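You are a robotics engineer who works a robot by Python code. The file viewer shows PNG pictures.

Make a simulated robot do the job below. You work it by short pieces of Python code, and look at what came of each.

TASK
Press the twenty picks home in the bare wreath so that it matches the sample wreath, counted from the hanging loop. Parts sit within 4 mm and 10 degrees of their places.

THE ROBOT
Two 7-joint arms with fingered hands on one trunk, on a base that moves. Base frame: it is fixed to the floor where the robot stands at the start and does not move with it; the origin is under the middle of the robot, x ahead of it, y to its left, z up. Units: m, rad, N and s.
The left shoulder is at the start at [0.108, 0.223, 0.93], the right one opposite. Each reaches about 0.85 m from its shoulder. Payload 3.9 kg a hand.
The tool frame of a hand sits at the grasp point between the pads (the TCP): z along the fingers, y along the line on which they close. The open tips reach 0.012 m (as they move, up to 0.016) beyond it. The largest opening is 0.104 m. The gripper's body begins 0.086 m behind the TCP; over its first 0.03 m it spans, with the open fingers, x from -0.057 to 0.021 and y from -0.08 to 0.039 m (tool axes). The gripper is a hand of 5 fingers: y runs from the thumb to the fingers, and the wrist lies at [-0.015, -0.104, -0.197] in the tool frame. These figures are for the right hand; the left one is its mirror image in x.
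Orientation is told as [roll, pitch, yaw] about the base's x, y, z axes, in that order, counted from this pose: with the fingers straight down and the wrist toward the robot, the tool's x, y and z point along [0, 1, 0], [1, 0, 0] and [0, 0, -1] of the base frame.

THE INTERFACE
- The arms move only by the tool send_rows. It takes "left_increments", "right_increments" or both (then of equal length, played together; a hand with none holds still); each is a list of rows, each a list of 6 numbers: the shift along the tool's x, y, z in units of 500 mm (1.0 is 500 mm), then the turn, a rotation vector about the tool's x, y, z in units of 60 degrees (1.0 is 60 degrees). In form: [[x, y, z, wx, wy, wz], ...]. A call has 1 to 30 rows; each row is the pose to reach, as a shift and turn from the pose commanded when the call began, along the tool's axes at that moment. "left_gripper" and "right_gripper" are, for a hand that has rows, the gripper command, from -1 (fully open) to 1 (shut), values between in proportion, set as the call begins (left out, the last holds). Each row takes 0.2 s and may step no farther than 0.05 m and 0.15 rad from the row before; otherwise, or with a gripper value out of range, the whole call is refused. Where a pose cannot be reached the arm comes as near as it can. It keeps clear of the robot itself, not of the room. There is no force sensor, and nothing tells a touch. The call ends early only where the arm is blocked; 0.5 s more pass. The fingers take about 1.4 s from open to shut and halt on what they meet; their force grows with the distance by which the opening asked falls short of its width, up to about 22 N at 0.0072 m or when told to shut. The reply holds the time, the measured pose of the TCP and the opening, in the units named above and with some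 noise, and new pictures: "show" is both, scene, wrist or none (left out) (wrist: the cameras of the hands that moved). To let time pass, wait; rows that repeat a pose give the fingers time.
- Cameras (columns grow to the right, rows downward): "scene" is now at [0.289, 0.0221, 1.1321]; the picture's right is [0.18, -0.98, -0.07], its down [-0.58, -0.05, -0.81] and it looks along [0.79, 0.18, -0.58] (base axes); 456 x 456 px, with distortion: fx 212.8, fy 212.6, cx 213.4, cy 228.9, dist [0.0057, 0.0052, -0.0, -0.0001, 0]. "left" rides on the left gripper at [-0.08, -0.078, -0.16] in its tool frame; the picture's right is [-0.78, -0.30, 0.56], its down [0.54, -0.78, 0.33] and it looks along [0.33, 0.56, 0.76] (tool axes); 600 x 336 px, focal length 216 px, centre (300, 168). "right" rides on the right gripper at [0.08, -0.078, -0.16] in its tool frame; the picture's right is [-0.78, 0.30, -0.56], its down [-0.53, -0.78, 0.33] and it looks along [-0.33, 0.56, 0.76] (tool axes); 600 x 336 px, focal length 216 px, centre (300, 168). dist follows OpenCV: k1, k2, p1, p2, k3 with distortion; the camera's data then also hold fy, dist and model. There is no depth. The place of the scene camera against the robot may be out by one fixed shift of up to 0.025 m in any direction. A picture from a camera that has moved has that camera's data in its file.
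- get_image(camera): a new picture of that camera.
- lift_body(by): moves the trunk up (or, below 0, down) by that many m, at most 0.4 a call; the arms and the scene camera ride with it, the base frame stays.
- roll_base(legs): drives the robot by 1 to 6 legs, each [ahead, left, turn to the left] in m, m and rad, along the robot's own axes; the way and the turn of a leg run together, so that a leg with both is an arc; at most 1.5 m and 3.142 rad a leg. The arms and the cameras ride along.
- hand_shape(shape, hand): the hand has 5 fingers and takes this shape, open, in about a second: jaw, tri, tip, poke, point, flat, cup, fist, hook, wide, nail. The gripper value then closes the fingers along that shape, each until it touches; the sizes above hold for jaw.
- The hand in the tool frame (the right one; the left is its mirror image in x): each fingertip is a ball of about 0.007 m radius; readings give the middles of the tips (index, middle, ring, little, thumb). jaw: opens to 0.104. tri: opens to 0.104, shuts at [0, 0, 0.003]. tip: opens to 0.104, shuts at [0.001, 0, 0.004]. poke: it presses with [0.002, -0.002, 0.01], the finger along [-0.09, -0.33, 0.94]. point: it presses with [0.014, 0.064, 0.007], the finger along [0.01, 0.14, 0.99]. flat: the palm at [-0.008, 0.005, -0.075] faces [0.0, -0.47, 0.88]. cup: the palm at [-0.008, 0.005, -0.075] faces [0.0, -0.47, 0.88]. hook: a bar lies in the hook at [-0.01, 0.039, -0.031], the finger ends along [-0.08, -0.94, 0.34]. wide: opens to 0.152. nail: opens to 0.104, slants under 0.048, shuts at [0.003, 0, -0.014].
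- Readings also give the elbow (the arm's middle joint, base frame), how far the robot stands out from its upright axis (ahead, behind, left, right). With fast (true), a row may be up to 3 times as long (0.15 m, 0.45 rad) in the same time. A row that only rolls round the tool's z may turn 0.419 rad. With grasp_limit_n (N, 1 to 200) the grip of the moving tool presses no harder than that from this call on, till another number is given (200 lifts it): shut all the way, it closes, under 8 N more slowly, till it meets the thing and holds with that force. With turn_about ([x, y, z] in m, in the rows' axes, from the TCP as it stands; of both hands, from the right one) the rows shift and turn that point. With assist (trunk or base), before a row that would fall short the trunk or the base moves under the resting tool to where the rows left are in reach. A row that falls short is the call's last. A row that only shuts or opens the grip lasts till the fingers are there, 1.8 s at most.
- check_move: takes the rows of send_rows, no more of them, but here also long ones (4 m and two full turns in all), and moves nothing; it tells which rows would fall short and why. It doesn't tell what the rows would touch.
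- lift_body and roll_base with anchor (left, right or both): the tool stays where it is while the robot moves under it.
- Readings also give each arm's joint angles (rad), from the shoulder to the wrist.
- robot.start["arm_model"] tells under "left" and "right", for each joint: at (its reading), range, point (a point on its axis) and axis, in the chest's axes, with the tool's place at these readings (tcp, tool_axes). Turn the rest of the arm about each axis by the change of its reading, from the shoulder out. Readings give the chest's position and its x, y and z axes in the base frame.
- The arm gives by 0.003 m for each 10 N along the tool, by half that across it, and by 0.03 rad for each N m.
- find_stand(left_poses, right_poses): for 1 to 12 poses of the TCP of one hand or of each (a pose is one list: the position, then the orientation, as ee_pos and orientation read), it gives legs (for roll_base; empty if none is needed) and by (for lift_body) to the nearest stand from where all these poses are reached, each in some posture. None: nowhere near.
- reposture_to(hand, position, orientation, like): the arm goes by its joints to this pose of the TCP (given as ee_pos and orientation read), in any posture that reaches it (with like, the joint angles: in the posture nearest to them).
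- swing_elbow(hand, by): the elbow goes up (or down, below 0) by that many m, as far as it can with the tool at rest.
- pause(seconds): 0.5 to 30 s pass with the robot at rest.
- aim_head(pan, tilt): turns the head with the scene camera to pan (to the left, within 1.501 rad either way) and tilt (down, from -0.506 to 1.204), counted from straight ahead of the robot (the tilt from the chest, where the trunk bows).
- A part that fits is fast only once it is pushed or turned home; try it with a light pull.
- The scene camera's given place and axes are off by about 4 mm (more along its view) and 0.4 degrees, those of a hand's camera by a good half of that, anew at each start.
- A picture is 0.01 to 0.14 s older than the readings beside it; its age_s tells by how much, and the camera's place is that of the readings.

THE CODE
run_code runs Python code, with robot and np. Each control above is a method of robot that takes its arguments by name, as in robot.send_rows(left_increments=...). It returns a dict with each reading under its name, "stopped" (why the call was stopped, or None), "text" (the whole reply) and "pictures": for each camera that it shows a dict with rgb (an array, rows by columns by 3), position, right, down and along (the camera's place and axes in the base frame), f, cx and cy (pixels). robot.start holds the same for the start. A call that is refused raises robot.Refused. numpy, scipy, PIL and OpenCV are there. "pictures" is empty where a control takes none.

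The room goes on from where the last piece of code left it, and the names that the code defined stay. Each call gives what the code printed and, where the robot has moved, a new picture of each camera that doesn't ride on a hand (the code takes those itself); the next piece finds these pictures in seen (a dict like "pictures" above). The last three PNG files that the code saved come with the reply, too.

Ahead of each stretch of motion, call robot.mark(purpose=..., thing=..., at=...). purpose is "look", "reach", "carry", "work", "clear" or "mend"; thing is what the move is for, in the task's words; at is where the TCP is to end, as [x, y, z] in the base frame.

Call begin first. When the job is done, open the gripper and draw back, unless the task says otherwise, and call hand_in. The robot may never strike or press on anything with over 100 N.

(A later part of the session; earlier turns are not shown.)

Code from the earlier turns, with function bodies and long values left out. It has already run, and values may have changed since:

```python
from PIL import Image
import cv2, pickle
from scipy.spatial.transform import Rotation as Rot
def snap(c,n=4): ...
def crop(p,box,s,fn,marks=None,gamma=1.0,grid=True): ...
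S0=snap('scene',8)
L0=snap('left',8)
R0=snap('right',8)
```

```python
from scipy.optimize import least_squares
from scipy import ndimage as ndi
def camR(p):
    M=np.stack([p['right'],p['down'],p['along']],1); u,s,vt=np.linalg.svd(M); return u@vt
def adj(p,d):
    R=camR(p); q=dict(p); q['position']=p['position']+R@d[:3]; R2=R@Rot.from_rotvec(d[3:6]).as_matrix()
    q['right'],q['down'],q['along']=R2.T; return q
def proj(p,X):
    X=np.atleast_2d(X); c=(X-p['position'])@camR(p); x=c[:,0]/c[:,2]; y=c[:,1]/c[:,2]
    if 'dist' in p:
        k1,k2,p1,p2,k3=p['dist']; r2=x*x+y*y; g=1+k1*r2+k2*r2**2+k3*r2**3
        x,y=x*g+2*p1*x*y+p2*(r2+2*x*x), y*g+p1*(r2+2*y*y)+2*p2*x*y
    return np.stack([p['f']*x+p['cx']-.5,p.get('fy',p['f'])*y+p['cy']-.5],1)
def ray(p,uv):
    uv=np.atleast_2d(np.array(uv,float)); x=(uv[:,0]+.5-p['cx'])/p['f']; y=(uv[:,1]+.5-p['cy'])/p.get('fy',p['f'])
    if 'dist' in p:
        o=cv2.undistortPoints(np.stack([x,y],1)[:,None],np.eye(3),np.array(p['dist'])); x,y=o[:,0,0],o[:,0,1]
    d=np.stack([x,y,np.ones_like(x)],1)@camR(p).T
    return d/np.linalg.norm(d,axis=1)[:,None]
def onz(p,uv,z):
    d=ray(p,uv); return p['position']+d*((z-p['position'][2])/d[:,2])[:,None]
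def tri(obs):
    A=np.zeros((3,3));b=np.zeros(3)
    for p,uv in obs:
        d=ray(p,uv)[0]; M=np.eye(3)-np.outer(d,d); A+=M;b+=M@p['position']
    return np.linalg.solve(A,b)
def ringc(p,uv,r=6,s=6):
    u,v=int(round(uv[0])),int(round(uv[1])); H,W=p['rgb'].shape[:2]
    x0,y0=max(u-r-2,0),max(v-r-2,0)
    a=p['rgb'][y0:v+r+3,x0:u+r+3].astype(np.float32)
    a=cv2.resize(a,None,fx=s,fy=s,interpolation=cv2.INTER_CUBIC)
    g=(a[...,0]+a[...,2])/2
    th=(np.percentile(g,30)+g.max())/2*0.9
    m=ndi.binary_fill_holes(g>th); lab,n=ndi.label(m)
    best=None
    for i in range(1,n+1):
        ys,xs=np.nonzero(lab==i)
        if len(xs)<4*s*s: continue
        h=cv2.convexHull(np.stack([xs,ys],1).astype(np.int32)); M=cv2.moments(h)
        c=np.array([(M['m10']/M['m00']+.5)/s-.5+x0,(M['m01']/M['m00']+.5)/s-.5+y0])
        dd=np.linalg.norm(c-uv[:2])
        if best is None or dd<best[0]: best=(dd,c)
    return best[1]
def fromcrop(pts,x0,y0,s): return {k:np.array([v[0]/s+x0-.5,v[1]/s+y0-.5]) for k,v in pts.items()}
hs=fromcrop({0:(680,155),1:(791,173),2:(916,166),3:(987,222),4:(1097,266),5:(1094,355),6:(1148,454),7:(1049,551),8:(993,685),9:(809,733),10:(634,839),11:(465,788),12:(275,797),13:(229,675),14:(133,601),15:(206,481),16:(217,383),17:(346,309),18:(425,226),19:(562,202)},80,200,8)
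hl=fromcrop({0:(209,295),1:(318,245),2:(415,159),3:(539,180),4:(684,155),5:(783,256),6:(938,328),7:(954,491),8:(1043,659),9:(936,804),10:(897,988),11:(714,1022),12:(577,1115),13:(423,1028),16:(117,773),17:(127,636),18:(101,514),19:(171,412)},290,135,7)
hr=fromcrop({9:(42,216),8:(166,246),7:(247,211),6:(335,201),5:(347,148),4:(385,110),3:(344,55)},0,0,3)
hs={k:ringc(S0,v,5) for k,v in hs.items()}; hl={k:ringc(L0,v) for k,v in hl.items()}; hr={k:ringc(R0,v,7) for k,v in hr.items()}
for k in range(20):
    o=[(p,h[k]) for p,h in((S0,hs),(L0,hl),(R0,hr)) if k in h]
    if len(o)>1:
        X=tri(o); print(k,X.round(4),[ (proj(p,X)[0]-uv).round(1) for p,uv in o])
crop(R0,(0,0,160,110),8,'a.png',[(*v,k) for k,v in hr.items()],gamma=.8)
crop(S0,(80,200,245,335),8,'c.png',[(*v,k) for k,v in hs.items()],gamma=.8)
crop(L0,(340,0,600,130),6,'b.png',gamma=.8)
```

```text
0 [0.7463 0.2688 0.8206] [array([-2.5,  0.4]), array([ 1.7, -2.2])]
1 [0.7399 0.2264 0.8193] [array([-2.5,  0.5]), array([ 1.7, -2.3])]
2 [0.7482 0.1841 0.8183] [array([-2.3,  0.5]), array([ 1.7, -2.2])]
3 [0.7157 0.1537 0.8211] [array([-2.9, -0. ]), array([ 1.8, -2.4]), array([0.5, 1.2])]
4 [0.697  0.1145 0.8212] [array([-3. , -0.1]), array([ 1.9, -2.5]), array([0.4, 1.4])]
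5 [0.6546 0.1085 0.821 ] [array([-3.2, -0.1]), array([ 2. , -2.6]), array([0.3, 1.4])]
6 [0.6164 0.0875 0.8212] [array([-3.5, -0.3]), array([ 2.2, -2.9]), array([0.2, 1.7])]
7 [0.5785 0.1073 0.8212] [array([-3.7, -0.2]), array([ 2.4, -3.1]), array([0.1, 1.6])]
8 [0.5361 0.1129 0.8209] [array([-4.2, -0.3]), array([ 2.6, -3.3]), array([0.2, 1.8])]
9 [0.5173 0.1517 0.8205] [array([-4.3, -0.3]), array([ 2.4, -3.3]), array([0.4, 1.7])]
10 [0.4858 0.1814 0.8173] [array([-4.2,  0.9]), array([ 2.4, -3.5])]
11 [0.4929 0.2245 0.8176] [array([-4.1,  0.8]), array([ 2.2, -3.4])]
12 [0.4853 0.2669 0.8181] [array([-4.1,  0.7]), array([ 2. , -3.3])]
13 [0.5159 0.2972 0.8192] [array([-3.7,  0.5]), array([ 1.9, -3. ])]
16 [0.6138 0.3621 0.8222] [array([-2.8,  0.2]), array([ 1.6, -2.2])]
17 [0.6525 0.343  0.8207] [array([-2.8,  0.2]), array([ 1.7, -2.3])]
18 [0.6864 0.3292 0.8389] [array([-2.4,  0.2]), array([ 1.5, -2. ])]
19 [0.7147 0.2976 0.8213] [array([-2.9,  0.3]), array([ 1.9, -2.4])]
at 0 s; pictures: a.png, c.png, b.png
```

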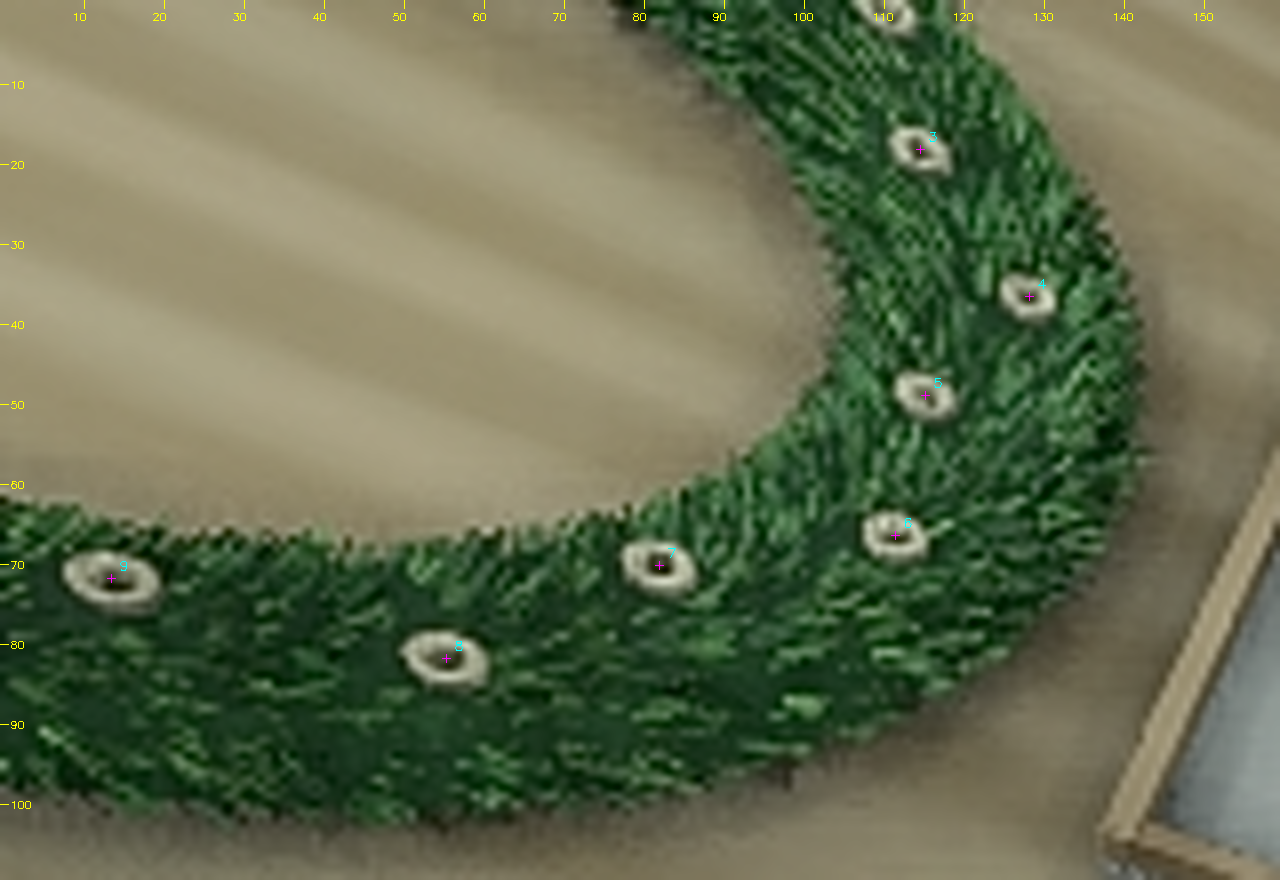

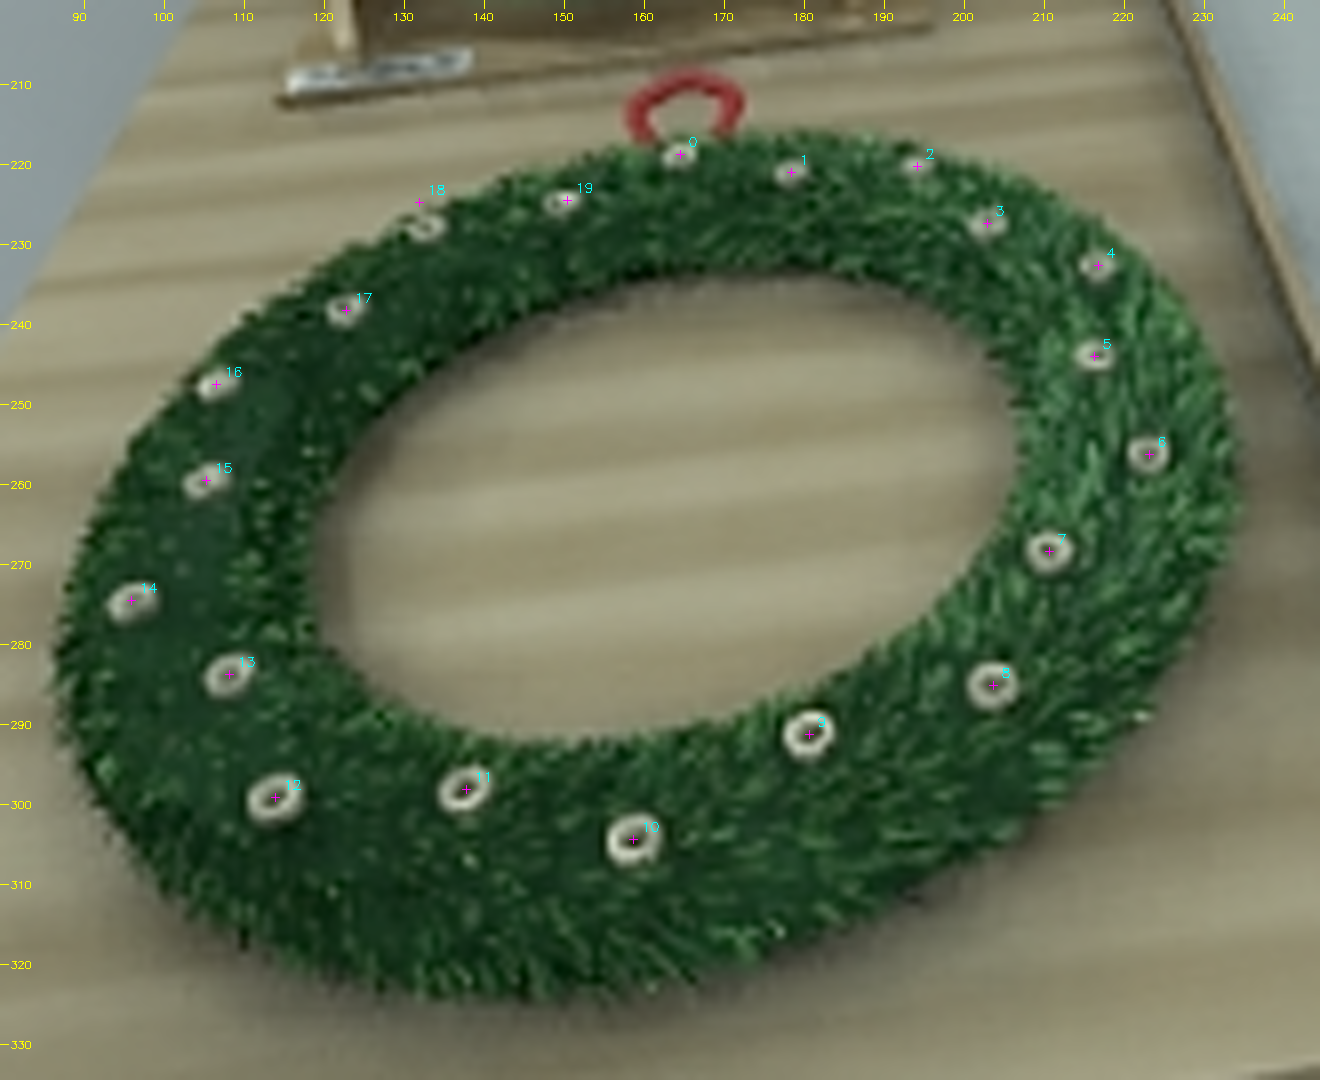

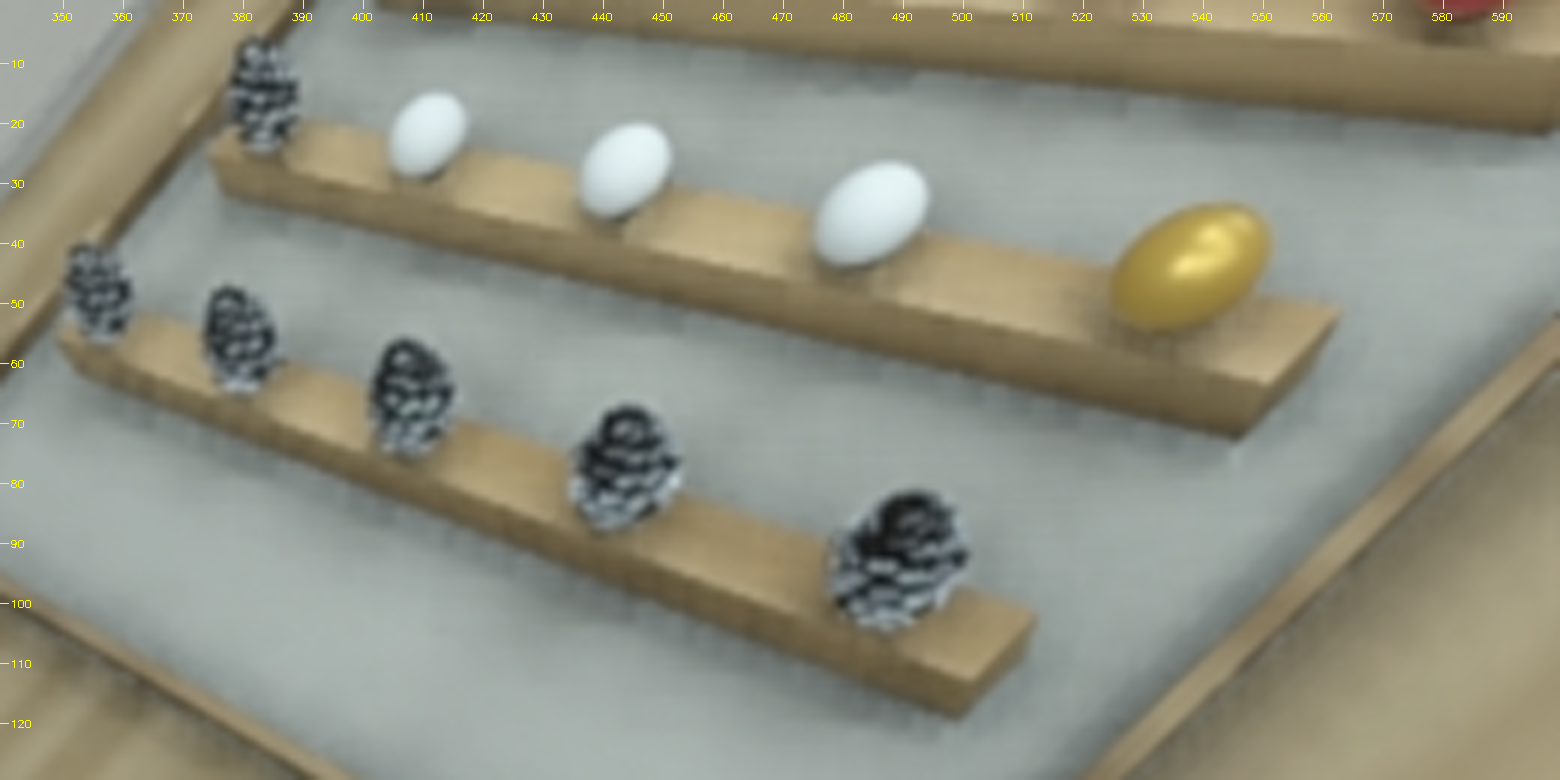

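```python
def samp(p,uv):
    return np.stack([ndi.map_coordinates(p['rgb'][...,c],[uv[:,1],uv[:,0]],order=3,mode='nearest') for c in range(3)],1)
def feat(c,kind):
    c=c+1e-3; s=c.sum(-1)
    if kind=='red': return (c[...,0]-c[...,1])
    if kind=='gold': return (c[...,0]+c[...,1])/2-1.5*c[...,2]
    if kind=='white': return c[...,2]
def ballfit(p,uv,ang,kind,it=3,n=48,rng=.35,ret=False):
    d=ray(p,uv)[0]
    F=feat(p['rgb'],kind)
    for _ in range(it):
        a=np.cross(d,[0,0,1.]) if abs(d[2])<.95 else np.cross(d,[1.,0,0]);a/=np.linalg.norm(a);b=np.cross(d,a)
        th=np.arange(n)*2*np.pi/n; rs=ang*np.linspace(1-rng,1+rng,41)
        D=d*np.cos(rs)[None,:,None]+np.sin(rs)[None,:,None]*(np.cos(th)[:,None,None]*a+np.sin(th)[:,None,None]*b)
        U=proj(p,p['position']+D.reshape(-1,3))
        V=ndi.map_coordinates(F,[U[:,1],U[:,0]],order=3,mode='nearest').reshape(n,-1)
        G=-ndi.gaussian_filter1d(V,1.5,axis=1,order=1,mode='nearest'); j=G.argmax(1); w=G.max(1)
        E=D[np.arange(n),j]; ok=(j>1)&(j<39)&(w>0.35*np.percentile(w,75))
        def res(x):
            dd=d+x[0]*a+x[1]*b; dd=dd/np.linalg.norm(dd); return (np.arccos(np.clip(E[ok]@dd,-1,1))-x[2])*p['f']
        s=least_squares(res,[0,0,ang],loss='cauchy',f_scale=.3); d=d+s.x[0]*a+s.x[1]*b; d/=np.linalg.norm(d); ang=s.x[2]
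    if ret: return proj(p,p['position']+d)[0],ang,proj(p,p['position']+E[ok])
    return proj(p,p['position']+d)[0],ang
# rack index (col, row) col 0 = left, row 0 = nearest
kind={(0,r):'cone' for r in range(5)}
kind.update({(1,0):'gold',(1,1):'white',(1,2):'white',(1,3):'white',(1,4):'cone',(2,0):'red',(2,1):'red',(2,2):'gold',(2,3):'gold',(2,4):'gold',(3,0):'bow',(3,1):'red',(3,2):'red',(3,3):'red',(3,4):'red'})
bs=fromcrop({(1,0):(767,542),(1,1):(625,418),(1,2):(514,318),(1,3):(425,238),(2,0):(1066,502),(2,1):(888,381),(2,2):(750,288),(2,3):(638,214),(2,4):(548,149),(3,1):(1147,351),(3,2):(982,261),(3,3):(850,188),(3,4):(741,127)},235,150,7)
br=fromcrop({(1,0):(541,896),(1,1):(570,697),(1,2):(597,521),(1,3):(621,366),(2,0):(824,1013),(2,1):(837,826),(2,2):(848,655),(2,3):(858,503),(2,4):(867,366),(3,1):(1062,935),(3,2):(1061,773),(3,3):(1061,625),(3,4):(1060,491)},190,0,8)
bl=fromcrop({(1,0):(1190,268),(1,1):(871,214),(1,2):(626,170),(1,3):(427,135)},340,0,6)
BO={}
for k in bs:
    o=[(p,h[k]) for p,h in((S0,bs),(L0,bl),(R0,br)) if k in h]; X=tri(o)
    o2=[];rr=[]
    for p,uv in o:
        D=np.linalg.norm(X-p['position']); u,a=ballfit(p,uv,0.0135/D,kind[k]); o2.append((p,u)); rr.append(np.sin(a)*D)
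    BO[k]=o2; print(k,kind[k],tri(o2).round(4),np.round(rr,4))
hs[18]=np.array([425/8+79.5,226/8+199.5])
def wreath(w):
    k=np.arange(20); r=np.where(k%2==0,w[4],w[5]); a=w[3]-k*np.pi/10
    return np.stack([w[0]+r*np.cos(a),w[1]+r*np.sin(a),np.full(20,w[2])],1)
keys=list(BO)
def resid(x):
    cams={'scene':adj(S0,x[0:6]),'left':adj(L0,x[6:12]),'right':adj(R0,x[12:18])}
    H=wreath(x[18:24]); B=x[25:].reshape(-1,2); r=[]
    for c,h in(('scene',hs),('left',hl),('right',hr)):
        for k,uv in h.items(): r+=list((proj(cams[c],H[k])[0]-uv)/.2)
    for i,k in enumerate(keys):
        for p,uv in BO[k]: r+=list((proj(cams[p['name']],[*B[i],x[24]-(0.001 if kind[k]=='white' else 0)])[0]-uv)/.3)
    r+=list(x[0:3]/.015)+list(x[3:6]/.007)+list(x[6:9]/.002)+list(x[9:12]/.004)+list(x[12:15]/.002)+list(x[15:18]/.004)
    return np.array(r)
x0=np.r_[np.zeros(18),.616,.225,.82,.32,.138,.123,.82,np.concatenate([tri(BO[k])[:2] for k in keys])]
sol=least_squares(resid,x0,loss='soft_l1',x_scale=.001); x=sol.x
np.set_printoptions(precision=4,suppress=True,linewidth=160)
print(x[:18].reshape(3,6),x[18:25],np.sqrt(np.mean(sol.fun**2)))
for i,k in enumerate(keys): print(k,x[25+2*i:27+2*i])
print(wreath(x[18:24])); print(sol.fun[:90].round(1))
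cov=np.linalg.inv(sol.jac.T@sol.jac); print(np.sqrt(np.diag(cov))[:27])
```

```text
(1, 0) gold [ 0.7187 -0.1709  0.8421] [0.0146 0.0146 0.0146]
(1, 1) white [ 0.796  -0.1459  0.8412] [0.0124 0.0132 0.0128]
(1, 2) white [ 0.8737 -0.121   0.841 ] [0.0124 0.0131 0.0128]
(1, 3) white [ 0.9513 -0.096   0.841 ] [0.0122 0.0129 0.0127]
(2, 0) red [ 0.7478 -0.2672  0.8457] [0.0138 0.0135]
(2, 1) red [ 0.8225 -0.2421  0.8472] [0.0135 0.0134]
(2, 2) gold [ 0.9016 -0.2178  0.8438] [0.0139 0.0146]
(2, 3) gold [ 0.9744 -0.1925  0.8463] [0.014  0.0144]
(2, 4) gold [ 1.0421 -0.1671  0.8512] [0.0158 0.0142]
(3, 1) red [ 0.8581 -0.3393  0.8437] [0.0137 0.0135]
(3, 2) red [ 0.9331 -0.3139  0.8452] [0.0136 0.0134]
(3, 3) red [ 1.0074 -0.2883  0.8465] [0.0134 0.0133]
(3, 4) red [ 1.0821 -0.2632  0.8475] [0.0132 0.0129]
[[-0.0152 -0.0044  0.0004 -0.0046  0.0067 -0.0095]
 [ 0.0003 -0.0027  0.0008 -0.0011  0.0017 -0.0041]
 [-0.001   0.0009 -0.0015  0.0005 -0.004   0.0016]] [0.6136 0.2276 0.8245 0.3275 0.1363 0.1221 0.8459] 0.5353074941774563
(1, 0) [ 0.7183 -0.1659]
(1, 1) [ 0.7949 -0.1407]
(1, 2) [ 0.8716 -0.1157]
(1, 3) [ 0.9484 -0.0907]
(2, 0) [ 0.7504 -0.2623]
(2, 1) [ 0.8274 -0.2374]
(2, 2) [ 0.902  -0.2109]
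(2, 3) [ 0.979  -0.1864]
(2, 4) [ 1.0559 -0.1621]
(3, 1) [ 0.8587 -0.3334]
(3, 2) [ 0.936  -0.3086]
(3, 3) [ 1.0127 -0.2834]
(3, 4) [ 1.0897 -0.2583]
[[0.7426 0.2714 0.8245]
 [0.7356 0.2292 0.8245]
 [0.7437 0.1872 0.8245]
 [0.7133 0.1572 0.8245]
 [0.6951 0.1185 0.8245]
 [0.6529 0.112  0.8245]
 [0.6154 0.0914 0.8245]
 [0.5774 0.111  0.8245]
 [0.535  0.1163 0.8245]
 [0.5158 0.1545 0.8245]
 [0.4846 0.1838 0.8245]
 [0.4915 0.226  0.8245]
 [0.4834 0.268  0.8245]
 [0.5139 0.298  0.8245]
 [0.532  0.3368 0.8245]
 [0.5743 0.3432 0.8245]
 [0.6118 0.3639 0.8245]
 [0.6497 0.3442 0.8245]
 [0.6922 0.3389 0.8245]
 [0.7114 0.3007 0.8245]]
[-0.5  0.1 -0.1  0.1  0.8 -0.3 -0.3  0.2 -0.3  0.1  0.9  0.3  0.3 -0.5  0.2  0.3 -0.   0.  -0.1  0.3  0.  -0.   0.  -0.5 -1.3  0.2 -0.1 -0.  -0.   0.2  0.2
 -0.2  0.8 -0.2  0.1 -1.6  1.9  1.  -2.9  0.4  0.   0.2 -0.   0.5 -0.5  0.2  0.4  0.1 -0.4  0.2  0.3  0.  -0.7 -0.5 -0.4 -0.3  0.7 -0.1  1.2  0.6 -0.2 -0.1
  0.1 -0.9 -0.4  0.4 -0.3  0.1 -0.3  0.   0.2 -0.6  0.4 -0.1  0.2  0.1  0.5  0.6 -0.3  0.2 -0.7 -0.4 -0.   0.   0.3 -0.4 -0.1 -0.3  0.1 -0.2]
[0.0022 0.003  0.0019 0.0015 0.0029 0.0023 0.0019 0.0025 0.0019 0.0026 0.0024 0.003  0.0022 0.0022 0.0019 0.0025 0.0029 0.003  0.0032 0.0033 0.0054 0.0034
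 0.0016 0.0014 0.0052 0.0042 0.003 ]
at 0 s; pictures: none, as the robot has not moved
```

```python
DC={'scene':x[0:6].copy(),'left':x[6:12].copy(),'right':x[12:18].copy()}
S0a,L0a,R0a=adj(S0,DC['scene']),adj(L0,DC['left']),adj(R0,DC['right'])
W=x[18:24].copy(); H=wreath(W)
TH=0.317; U=np.array([np.cos(TH),np.sin(TH),0]); V=np.array([-np.sin(TH),np.cos(TH),0]); Z=np.array([0,0,1.])
def uv_(X): X=np.atleast_2d(X); return np.stack([X@U,X@V,X[:,2]],1)
B=x[25:].reshape(-1,2)
A=np.array([[1,k[0],k[1]] for k in keys]); co=np.linalg.lstsq(A,B,rcond=None)[0]; print(co)
RK={k:np.r_[np.array([1,*k])@co,x[24]] for k in kind}
# tray corner, slat corners
print('tray corner',uv_(tri([(S0a,(257,279)),(L0a,(476.5,179)),(R0a,(137.5,107))])))
print('slat0 top front right',uv_(tri([(S0a,(531/7+234.5,685/7+149.5)),(L0a,(1034/6+339.5,613/6-.5)),(R0a,(205/8+189.5,880/8-.5))])))
print('slat0 bot front left',uv_(tri([(S0a,(443/7+234.5,750/7+149.5)),(L0a,(960/6+339.5,717/6-.5)),(R0a,(96/8+189.5,900/8-.5))])))
for z in(.785,.795):
    print('table edge',uv_(onz(S0a,[(0,376),(150,347),(455,301)],z)),uv_(onz(R0a,[(0,127),(320,202)],z)))
    print('table left/back',uv_(onz(S0a,[(70,260),(111,188),(200,178)],z)))
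print('shelf lower',uv_(tri([(S0a,(286,400)),(R0a,(180,206))])),uv_(tri([(S0a,(303,359)),(R0a,(192,187))])))
print('leg foot',uv_(onz(S0a,[(147,446)],0)),uv_(onz(R0a,[(22,192)],0)))
for z in (0.15,.25,.3): print('base',onz(R0a,[(30,268),(70,268),(110,286),(126,330)],z))
def pose(X,yaw,dz=0): return [*(np.array(X)+[0,0,dz]),0,0,yaw]
ps=[pose(RK[(3,4)],TH),pose(RK[(0,4)],TH+.3),pose(RK[(3,0)],TH),pose(RK[(0,0)],TH),pose(H[0],TH+1.57,.02),pose(H[15],TH+1.57,.02),pose(H[10],TH,.02),pose(H[18],TH+.6,.02),pose(H[12],TH-.3,.02),pose(H[3],TH-.5,.02)]
r=robot.find_stand(right_poses=[[float(a) for a in p] for p in ps]); print(r['text'])
```

```text
[[ 0.686  -0.0693]
 [ 0.0322 -0.0964]
 [ 0.0766  0.0251]]
tray corner [[ 0.5602 -0.1618  0.8032]]
slat0 top front right [[ 0.6027 -0.2921  0.827 ]]
slat0 bot front left [[ 0.6018 -0.2689  0.804 ]]
table edge [[ 0.4654  0.2618  0.785 ]
 [ 0.4688  0.042   0.785 ]
 [ 0.4628 -0.4932  0.785 ]] [[ 0.4639 -0.0183  0.785 ]
 [ 0.4654 -0.6234  0.785 ]]
table left/back [[ 0.7148  0.2606  0.785 ]
 [ 1.1381  0.265   0.785 ]
 [ 1.1448 -0.0998  0.785 ]]
table edge [[ 0.4604  0.2528  0.795 ]
 [ 0.4636  0.0392  0.795 ]
 [ 0.4578 -0.4808  0.795 ]] [[ 0.4602 -0.0232  0.795 ]
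 [ 0.4617 -0.6155  0.795 ]]
table left/back [[ 0.7026  0.2516  0.795 ]
 [ 1.1139  0.2559  0.795 ]
 [ 1.1204 -0.0985  0.795 ]]
shelf lower [[ 0.5421 -0.3247  0.073 ]] [[ 0.5385 -0.322   0.4367]]
leg foot [[0.5074 0.2304 0.    ]] [[0.5149 0.2119 0.    ]]
base [[ 0.2307  0.1252  0.15  ]
 [ 0.2628  0.0376  0.15  ]
 [ 0.2506 -0.0988  0.15  ]
 [ 0.1491 -0.2259  0.15  ]]
base [[ 0.2419  0.1007  0.25  ]
 [ 0.2711  0.021   0.25  ]
 [ 0.26   -0.103   0.25  ]
 [ 0.1677 -0.2187  0.25  ]]
base [[ 0.2475  0.0884  0.3   ]
 [ 0.2752  0.0127  0.3   ]
 [ 0.2647 -0.1052  0.3   ]
 [ 0.1769 -0.2151  0.3   ]]
legs: [[0.3, -0.225, 0.0], [0.0, 0.0, 1.571]]
by: 0.3
at 0 s; pictures: scene
```

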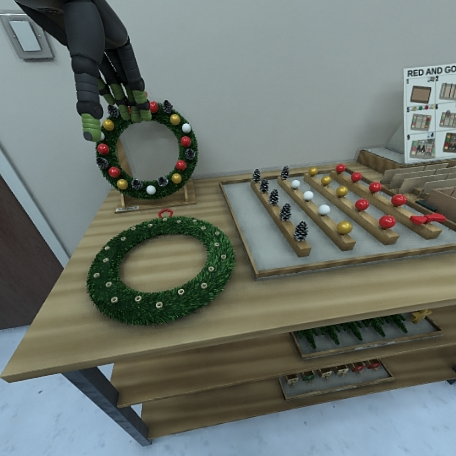

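```python
R0t=np.array([[0,1,0],[1,0,0],[0,0,-1.]]).T
def toolR(o): return Rot.from_euler('xyz',o).as_matrix()@R0t
def rowsfor(p0,R0_,poses):
    return [[*(R0_.T@(np.array(p)-p0)/.5).tolist(),*(Rot.from_matrix(R0_.T@R).as_rotvec()/(np.pi/3)).tolist()] for p,R in poses]
st=robot.start
p0=np.array(st['right_ee_pos']);Rr=toolR(st['right_orientation'])
for z in(.86,1.1,1.4):
  for xx in(.7,.75,.8,.85):
    r=robot.check_move(right_increments=rowsfor(p0,Rr,[([xx,-.223,z],toolR([0,0,0]))]))
    print(z,xx,r['text'][:400].replace('\n',' | '))
print(r.keys())
for z in(0.06,.073,.09): print(uv_(onz(S0a,[(150,437),(300,408),(440,381)],z)))
```

```text
0.86 0.7 every row is in reach | right fingertips at the last pose, as now bent (base frame): [[0.757, -0.217, 0.859], [0.758, -0.234, 0.858], [0.758, -0.251, 0.862], [0.756, -0.266, 0.881], [0.64, -0.223, 0.86]]
0.86 0.75 every row is in reach | right fingertips at the last pose, as now bent (base frame): [[0.807, -0.217, 0.859], [0.808, -0.234, 0.858], [0.808, -0.251, 0.862], [0.806, -0.266, 0.881], [0.69, -0.223, 0.86]]
0.86 0.8 every row is in reach | right fingertips at the last pose, as now bent (base frame): [[0.857, -0.217, 0.859], [0.858, -0.234, 0.858], [0.858, -0.251, 0.862], [0.856, -0.266, 0.881], [0.74, -0.223, 0.86]]
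0.86 0.85 right hand would fall short: row 1 (row 1: joint 7 at its end (1 is at the shoulder); short by 0.026 m and 0.0 rad; no clear posture reaches the last pose from here; it does with the base 0.1 m ahead and 0.0 to the left; it does with the tool turned by [0.367, -0.367, 0.0] rad about the base axes; with assist the robot looks for a place from which the rows are in reach) | right fingertips at the las
1.1 0.7 every row is in reach | right fingertips at the last pose, as now bent (base frame): [[0.757, -0.217, 1.099], [0.758, -0.234, 1.098], [0.758, -0.251, 1.102], [0.756, -0.266, 1.121], [0.64, -0.223, 1.1]]
1.1 0.75 right hand would fall short: row 1 (row 1: joint 7 at its end (1 is at the shoulder); short by 0.025 m and 0.0 rad; no clear posture reaches the last pose from here; it does with the base 0.1 m ahead and 0.0 to the left; it does with the tool turned by [0.367, -0.367, 0.0] rad about the base axes; with assist the robot looks for a place from which the rows are in reach) | right fingertips at the las
1.1 0.8 right hand would fall short: row 1 (row 1: joint 7 at its end (1 is at the shoulder); short by 0.075 m and 0.0 rad; no clear posture reaches the last pose from here; it does with the base 0.1 m ahead and 0.0 to the left and the trunk moved by 0.3; it does with the tool turned by [0.0, -0.524, 0.0] rad about the base axes; with assist the robot looks for a place from which the rows are in reach) | ri
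1.1 0.85 right hand would fall short: row 1 (row 1: joint 7 at its end (1 is at the shoulder); short by 0.125 m and 0.0 rad; no clear posture reaches the last pose from here; it does with the base 0.2 m ahead and 0.0 to the left; with assist the robot looks for a place from which the rows are in reach) | right fingertips at the last pose, as now bent (base frame): [[0.907, -0.217, 1.1], [0.908, -0.234, 1.099
1.4 0.7 right hand would fall short: row 1 (row 1: joint 7 at its end (1 is at the shoulder); short by 0.199 m and 0.0 rad; no clear posture reaches the last pose from here; it does with the base 0.2 m ahead and 0.0 to the left and the trunk moved by 0.3; with assist the robot looks for a place from which the rows are in reach) | right fingertips at the last pose, as now bent (base frame): [[0.756, -0.217, 
1.4 0.75 right hand would fall short: row 1 (row 1: joint 7 at its end (1 is at the shoulder); short by 0.231 m and 0.0 rad; no clear posture reaches the last pose from here; it does with the base 0.2 m ahead and 0.0 to the left and the trunk moved by 0.3; with assist the robot looks for a place from which the rows are in reach) | right fingertips at the last pose, as now bent (base frame): [[0.806, -0.217, 
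1.4 0.8 right hand would fall short: row 1 (row 1: joint 7 at its end (1 is at the shoulder); short by 0.265 m and 0.0 rad; no clear posture reaches the last pose from here; it does with the base 0.3 m ahead and 0.0 to the left and the trunk moved by 0.3; with assist the robot looks for a place from which the rows are in reach) | right fingertips at the last pose, as now bent (base frame): [[0.856, -0.217, 
1.4 0.85 right hand would fall short: row 1 (row 1: joint 7 at its end (1 is at the shoulder); short by 0.302 m and 0.0 rad; no clear posture reaches the last pose from here; it does with the base 0.3 m ahead and 0.0 to the left and the trunk moved by 0.3; with assist the robot looks for a place from which the rows are in reach) | right fingertips at the last pose, as now bent (base frame): [[0.906, -0.217, 
dict_keys(['stopped', 'text', 'right hand would fall short', 'right fingertips at the last pose, as now bent (base frame)', 'pictures'])
[[ 0.5176  0.2071  0.06  ]
 [ 0.5133 -0.371   0.06  ]
 [ 0.5179 -0.9673  0.06  ]]
[[ 0.5149  0.204   0.073 ]
 [ 0.5106 -0.3671  0.073 ]
 [ 0.5151 -0.9563  0.073 ]]
[[ 0.5112  0.1998  0.09  ]
 [ 0.507  -0.3622  0.09  ]
 [ 0.5114 -0.9418  0.09  ]]
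at 0 s; pictures: scene
```

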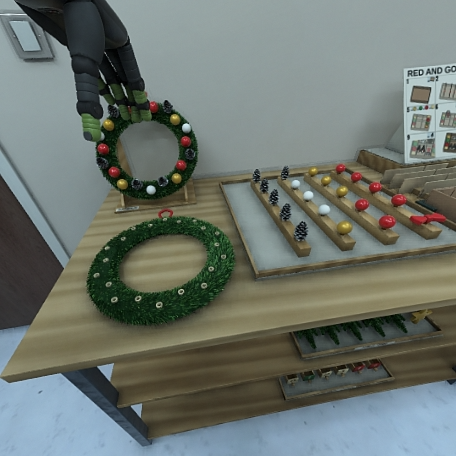

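```python
pat=['bow','red','cone','gold','white','red','cone','red','gold','cone','white','cone','gold','red','cone','red','white','gold','cone','red']
ss=fromcrop({3:(762,317),4:(851,386),5:(846,491),7:(810,683),8:(773,787),10:(569,879),12:(339,833),13:(274,737),15:(186,552),17:(229,360)},80,80,8)
sl=fromcrop({1:(349,232),3:(602,167),4:(749,156),5:(847,274),7:(986,495),8:(1045,625),17:(216,693),19:(202,439)},160,50,8)
for k in ss:
    if k in sl: print(k,uv_(tri([(S0a,ss[k]),(L0a,sl[k])])))
def smodel(y):
    R=Rot.from_rotvec(y[3:6]).as_matrix()@np.stack([Z,V,-U],1)
    return y[:3],R
def rs(y):
    c,R=smodel(y); P=wreath([0,0,0,0,W[4],W[5]])@R.T+c
    return np.concatenate([proj(S0a,P[k])[0]-v for k,v in ss.items()]+[proj(L0a,P[k])[0]-v for k,v in sl.items()])
s=least_squares(rs,[.9,.35,.98,0,0,0]); c,R=smodel(s.x); print(c,uv_(c),R,np.abs(s.fun).max())
pts=fromcrop({0:(155,186),1:(103,243),2:(343,333),3:(289,398),4:(215,288)},160,50,8)
for h in(0,-.005):
    Q=[]
    for k,v in pts.items():
        d=ray(L0a,v)[0]; t=((c+R[:,2]*h-L0a['position'])@R[:,2])/(d@R[:,2]); Q.append(R.T@(L0a['position']+t*d-c))
    Q=np.array(Q); a=(Q[0]+Q[1]-Q[2]-Q[3])/2; print(Q,np.degrees(np.arctan2(a[1],a[0])),np.linalg.norm(a))
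print(uv_(onz(S0a,[(1226/7+234.5,480/7+149.5),(1238/7+234.5,460/7+149.5),(1287/7+234.5,503/7+149.5),(1420/7+234.5,440/7+149.5),(1476/7+234.5,478/7+149.5)],.845)),uv_(RK[(3,0)]))
crop(S0,(395,195,456,245),16,'a.png',gamma=.8); crop(L0,(160,60,215,110),16,'b.png',gamma=.8);crop(S0,(275,195,365,260),14,'c.png',gamma=.7)
```

```text
3 [[ 1.0292 -0.0333  1.031 ]]
4 [[ 1.0094 -0.0639  1.0076]]
5 [[ 0.9809 -0.0568  0.9762]]
7 [[ 0.9382 -0.0342  0.9181]]
8 [[ 0.9118 -0.0155  0.8888]]
17 [[1.0258 0.1658 1.0314]]
[0.9103 0.3673 0.9758] [[0.9794 0.0653 0.9758]] [[ 0.5794 -0.3261 -0.747 ]
 [ 0.1976  0.9453 -0.2594]
 [ 0.7907  0.0027  0.6121]] 0.34142313157596504
[[ 0.1646 -0.0127  0.    ]
 [ 0.1672  0.0098 -0.    ]
 [ 0.1022 -0.0133 -0.    ]
 [ 0.1038  0.012  -0.    ]
 [ 0.1368 -0.0002 -0.    ]] -0.7305305584952099 0.06287829184492731
[[ 0.1667 -0.0119 -0.005 ]
 [ 0.1693  0.0107 -0.005 ]
 [ 0.1038 -0.0126 -0.005 ]
 [ 0.1054  0.013  -0.005 ]
 [ 0.1387  0.0007 -0.005 ]] -0.7305305584951644 0.06344525437040792
[[ 0.6331 -0.5407  0.845 ]
 [ 0.6425 -0.5539  0.845 ]
 [ 0.618  -0.5468  0.845 ]
 [ 0.6407 -0.6166  0.845 ]
 [ 0.6181 -0.6113  0.845 ]] [[ 0.6318 -0.5846  0.8459]]
at 0 s; pictures: a.png, b.png, c.png
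```

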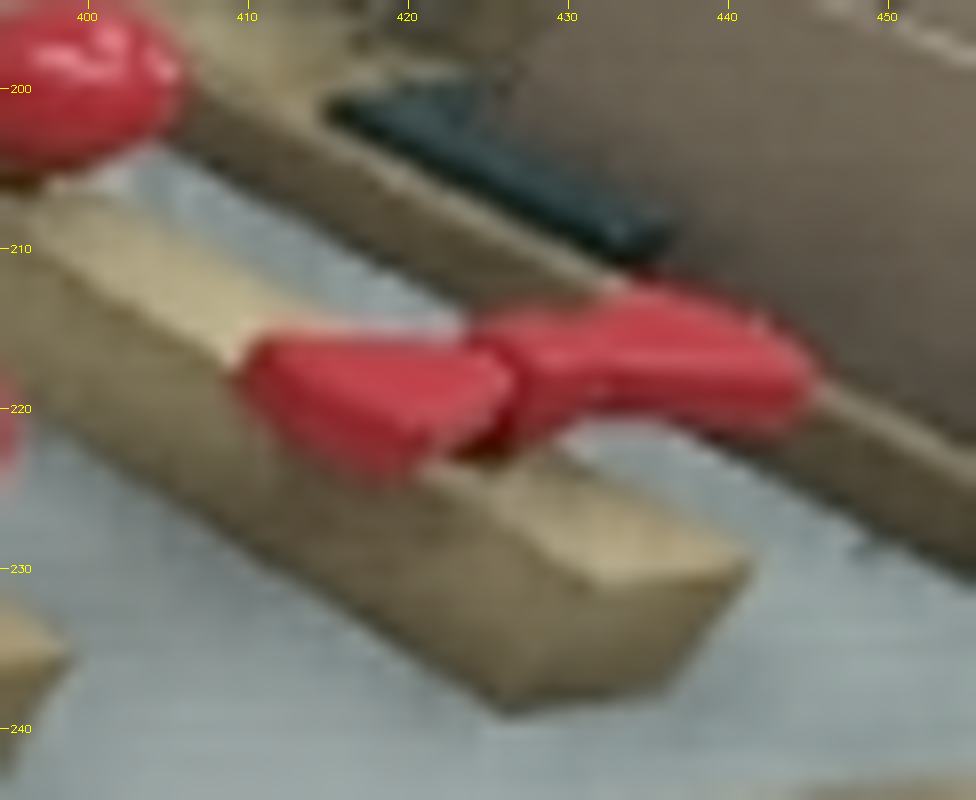

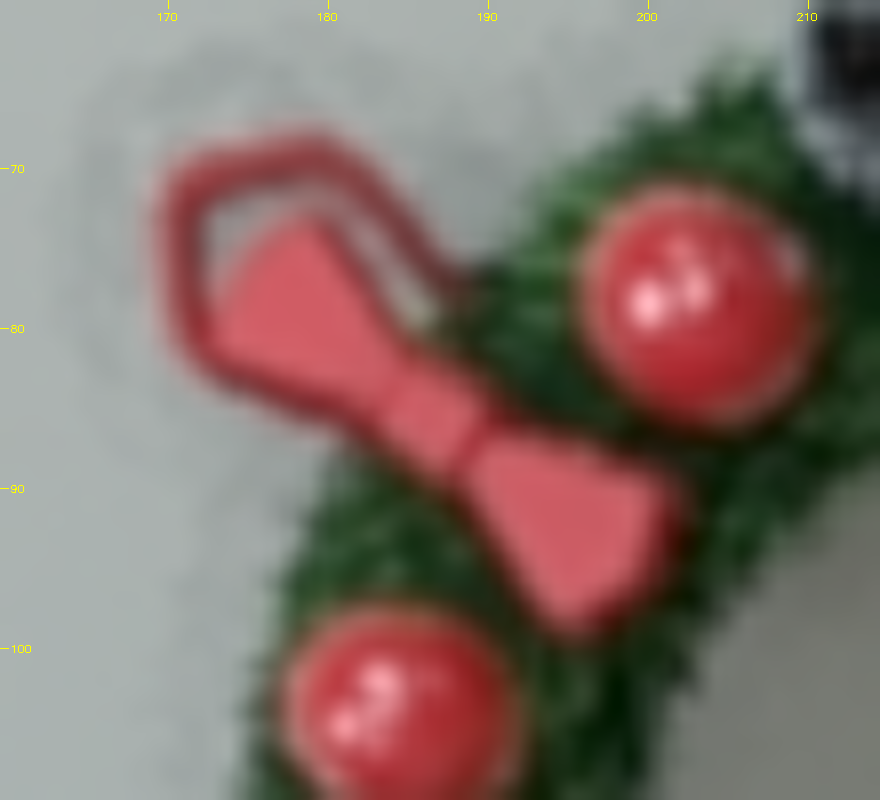

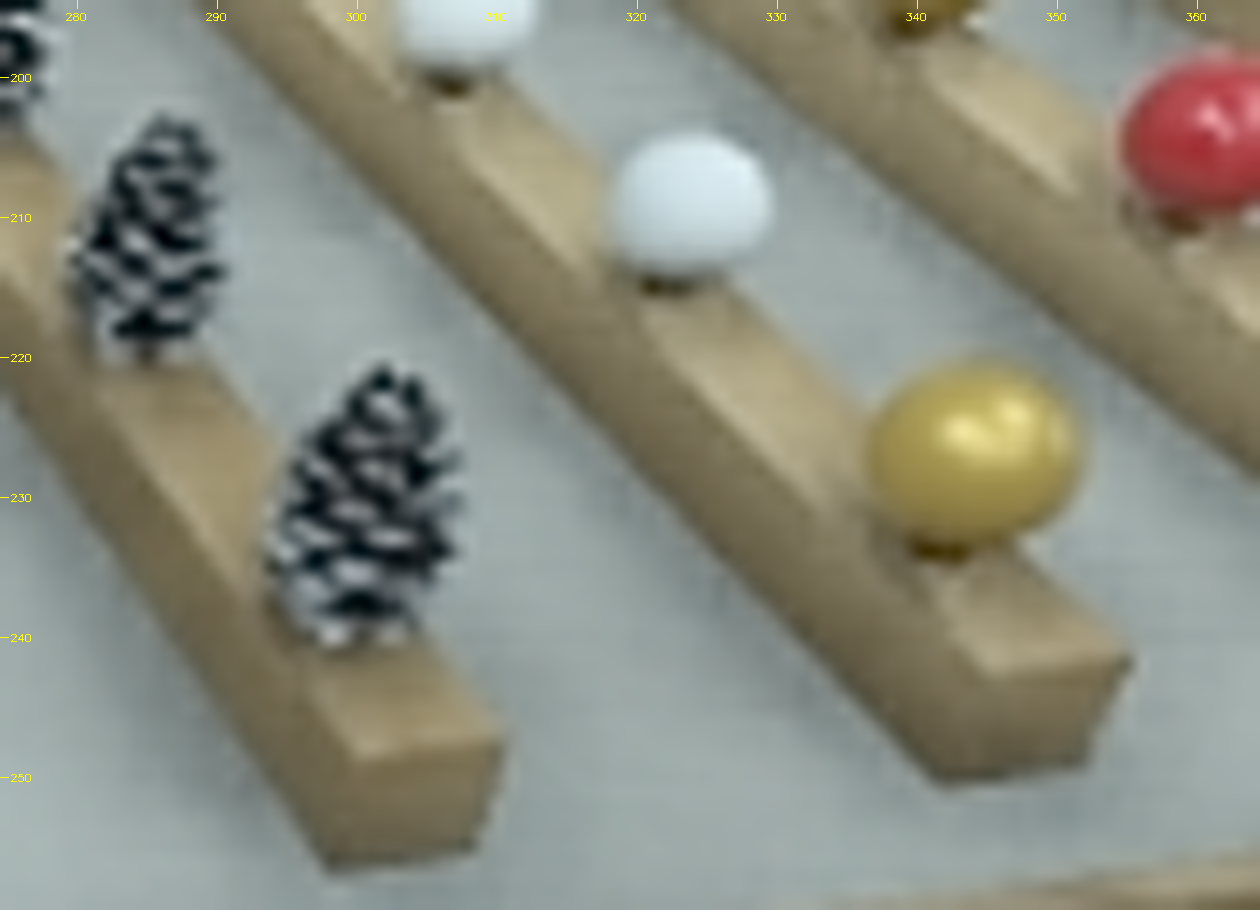

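```python
robot.mark(purpose='reach',thing='picks in the rack',at=[0.43,-0.23,1.3])
r=robot.lift_body(by=0.22); print(r['text']); last=r
```

```text
time_s: 3.3
left_ee_pos: [0.5594, 0.2019, 1.3168]
left_orientation: [-0.001, 0.002, 0.001]
left_grip_width: 0.1036
left_shape: jaw
left_fingertips: [[-0.006, 0.0578, 0.0032], [0.0112, 0.0592, 0.0038], [0.0283, 0.06, 0.0005], [0.0426, 0.0572, -0.0192], [-0.0008, -0.0585, 0.0016]]
left_joint angles: [1.876, 0.394, -0.756, 1.164, 0.941, -1.983, 0.489]
left_elbow: [0.3151, 0.3378, 1.2743]
right_ee_pos: [0.4353, -0.2292, 1.316]
right_orientation: [0.0, 0.005, 0.0]
right_grip_width: 0.1038
right_shape: jaw
right_fingertips: [[0.0064, 0.0583, 0.0033], [-0.0109, 0.0592, 0.0042], [-0.0274, 0.0594, -0.0003], [-0.0427, 0.0572, -0.0193], [-0.0003, -0.0589, 0.0025]]
right_joint angles: [2.098, 0.768, -1.08, 1.649, -1.658, 1.96, -2.304]
right_elbow: [0.236, -0.4379, 1.3032]
trunk travel left (down, up): [-0.295, 0.096]
robot x, y, heading: [0.0032, 0.0038, -0.003]
stands out: [0.635, 0.371, 0.415, 0.517]
chest position: [-0.0179, 0.0004, 1.1788]
chest axes: [[0.9993, 0.0, -0.0385], [0.0, 1.0, 0.0004], [0.0385, -0.0004, 0.9993]]
head pan, tilt: [0.19, 0.271]
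at 3 s; pictures: scene
```

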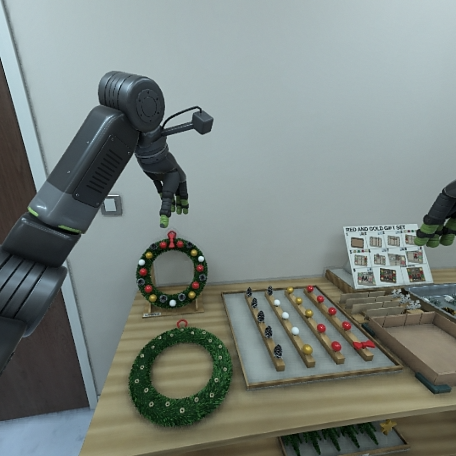

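```python
S1=snap('scene',6);L1=snap('left',6);R1=snap('right',6)
crop(L1,(0,0,600,336),2,'a.png');crop(R1,(0,0,600,336),2,'b.png')
AM={h:{k:np.array(v) for k,v in robot.start['arm_model'][h].items()} for h in('left','right')}
def fk(h,q,jac=False):
    m=AM[h]; R=np.eye(3);t=np.zeros(3);P=[];Ax=[]
    for i in range(7):
        a=m['axis'][i]/np.linalg.norm(m['axis'][i]);p=m['point'][i]
        P.append(R@p+t);Ax.append(R@a)
        Ri=cv2.Rodrigues(a*(q[i]-m['at'][i]))[0]
        t=R@(p-Ri@p)+t;R=R@Ri
    T=R@m['tcp']+t;RT=R@m['tool_axes'].T
    P=np.array(P);Ax=np.array(Ax)
    if jac: return T,RT,P,np.vstack([np.cross(Ax,T-P).T,Ax.T])
    return T,RT,P
def chest(r): return np.array(r['chest position']),np.array(r['chest axes']).T
cp,cR=chest(last); T,RT,P=fk('right',last['right_joint angles']); print(cp+cR@T,cp+cR@P[3])
# arm-only geometry: shoulder->wrist distance and wrist bend for the best of a few elbow swivels
def geom(sh,X,yaw,hd):
    w=X+toolR([0,0,yaw])@np.array([-.015,-.104,-.197]); d=w-sh; D=np.linalg.norm(d)
    return D
for ph in(0.5,0.65,0.8,1.0):
  for bv in(-.25,-.32,-.4):
    hd=TH+ph; b=.2*U+bv*V; sh=b+Rot.from_euler('z',hd).apply([.019-.003,-.225,0])+[0,0,1.177]
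    far=[min(geom(sh,RK[k],y,hd) for y in np.arange(-1,2,.1)) for k in[(3,4),(0,4)]]
    near=[geom(sh,RK[k]+[0,0,.08],TH+.5,hd) for k in[(0,0),(1,0)]]
    wr=[geom(sh,H[k]+[0,0,.02],TH+(-k*np.pi/10+.5)%np.pi-.5,hd) for k in range(20)]
    print(ph,bv,uv_(sh),np.round(far,3),np.round(near,3),np.round([min(wr),max(wr)],3))
```

```text
[ 0.4316 -0.2275  1.3176] [ 0.2332 -0.4373  1.3026]
0.5 -0.25 [[ 0.3219 -0.4398  1.177 ]] [0.56  0.562] [0.25  0.231] [0.369 0.647]
0.5 -0.32 [[ 0.3219 -0.5098  1.177 ]] [0.548 0.582] [0.285 0.24 ] [0.425 0.686]
0.5 -0.4 [[ 0.3219 -0.5898  1.177 ]] [0.544 0.612] [0.338 0.273] [0.488 0.745]
0.65 -0.25 [[ 0.3489 -0.4194  1.177 ]] [0.539 0.532] [0.218 0.207] [0.341 0.615]
0.65 -0.32 [[ 0.3489 -0.4894  1.177 ]] [0.525 0.55 ] [0.252 0.21 ] [0.395 0.653]
0.65 -0.4 [[ 0.3489 -0.5694  1.177 ]] [0.518 0.58 ] [0.305 0.24 ] [0.458 0.715]
0.8 -0.25 [[ 0.3726 -0.3953  1.177 ]] [0.524 0.504] [0.189 0.189] [0.311 0.583]
0.8 -0.32 [[ 0.3726 -0.4653  1.177 ]] [0.507 0.521] [0.219 0.183] [0.365 0.621]
0.8 -0.4 [[ 0.3726 -0.5453  1.177 ]] [0.496 0.549] [0.272 0.208] [0.426 0.683]
1.0 -0.25 [[ 0.398  -0.3581  1.177 ]] [0.513 0.474] [0.158 0.18 ] [0.271 0.543]
1.0 -0.32 [[ 0.398  -0.4281  1.177 ]] [0.491 0.488] [0.179 0.159] [0.324 0.579]
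1.0 -0.4 [[ 0.398  -0.5081  1.177 ]] [0.476 0.512] [0.228 0.171] [0.383 0.64 ]
at 3 s; pictures: a.png, b.png
```

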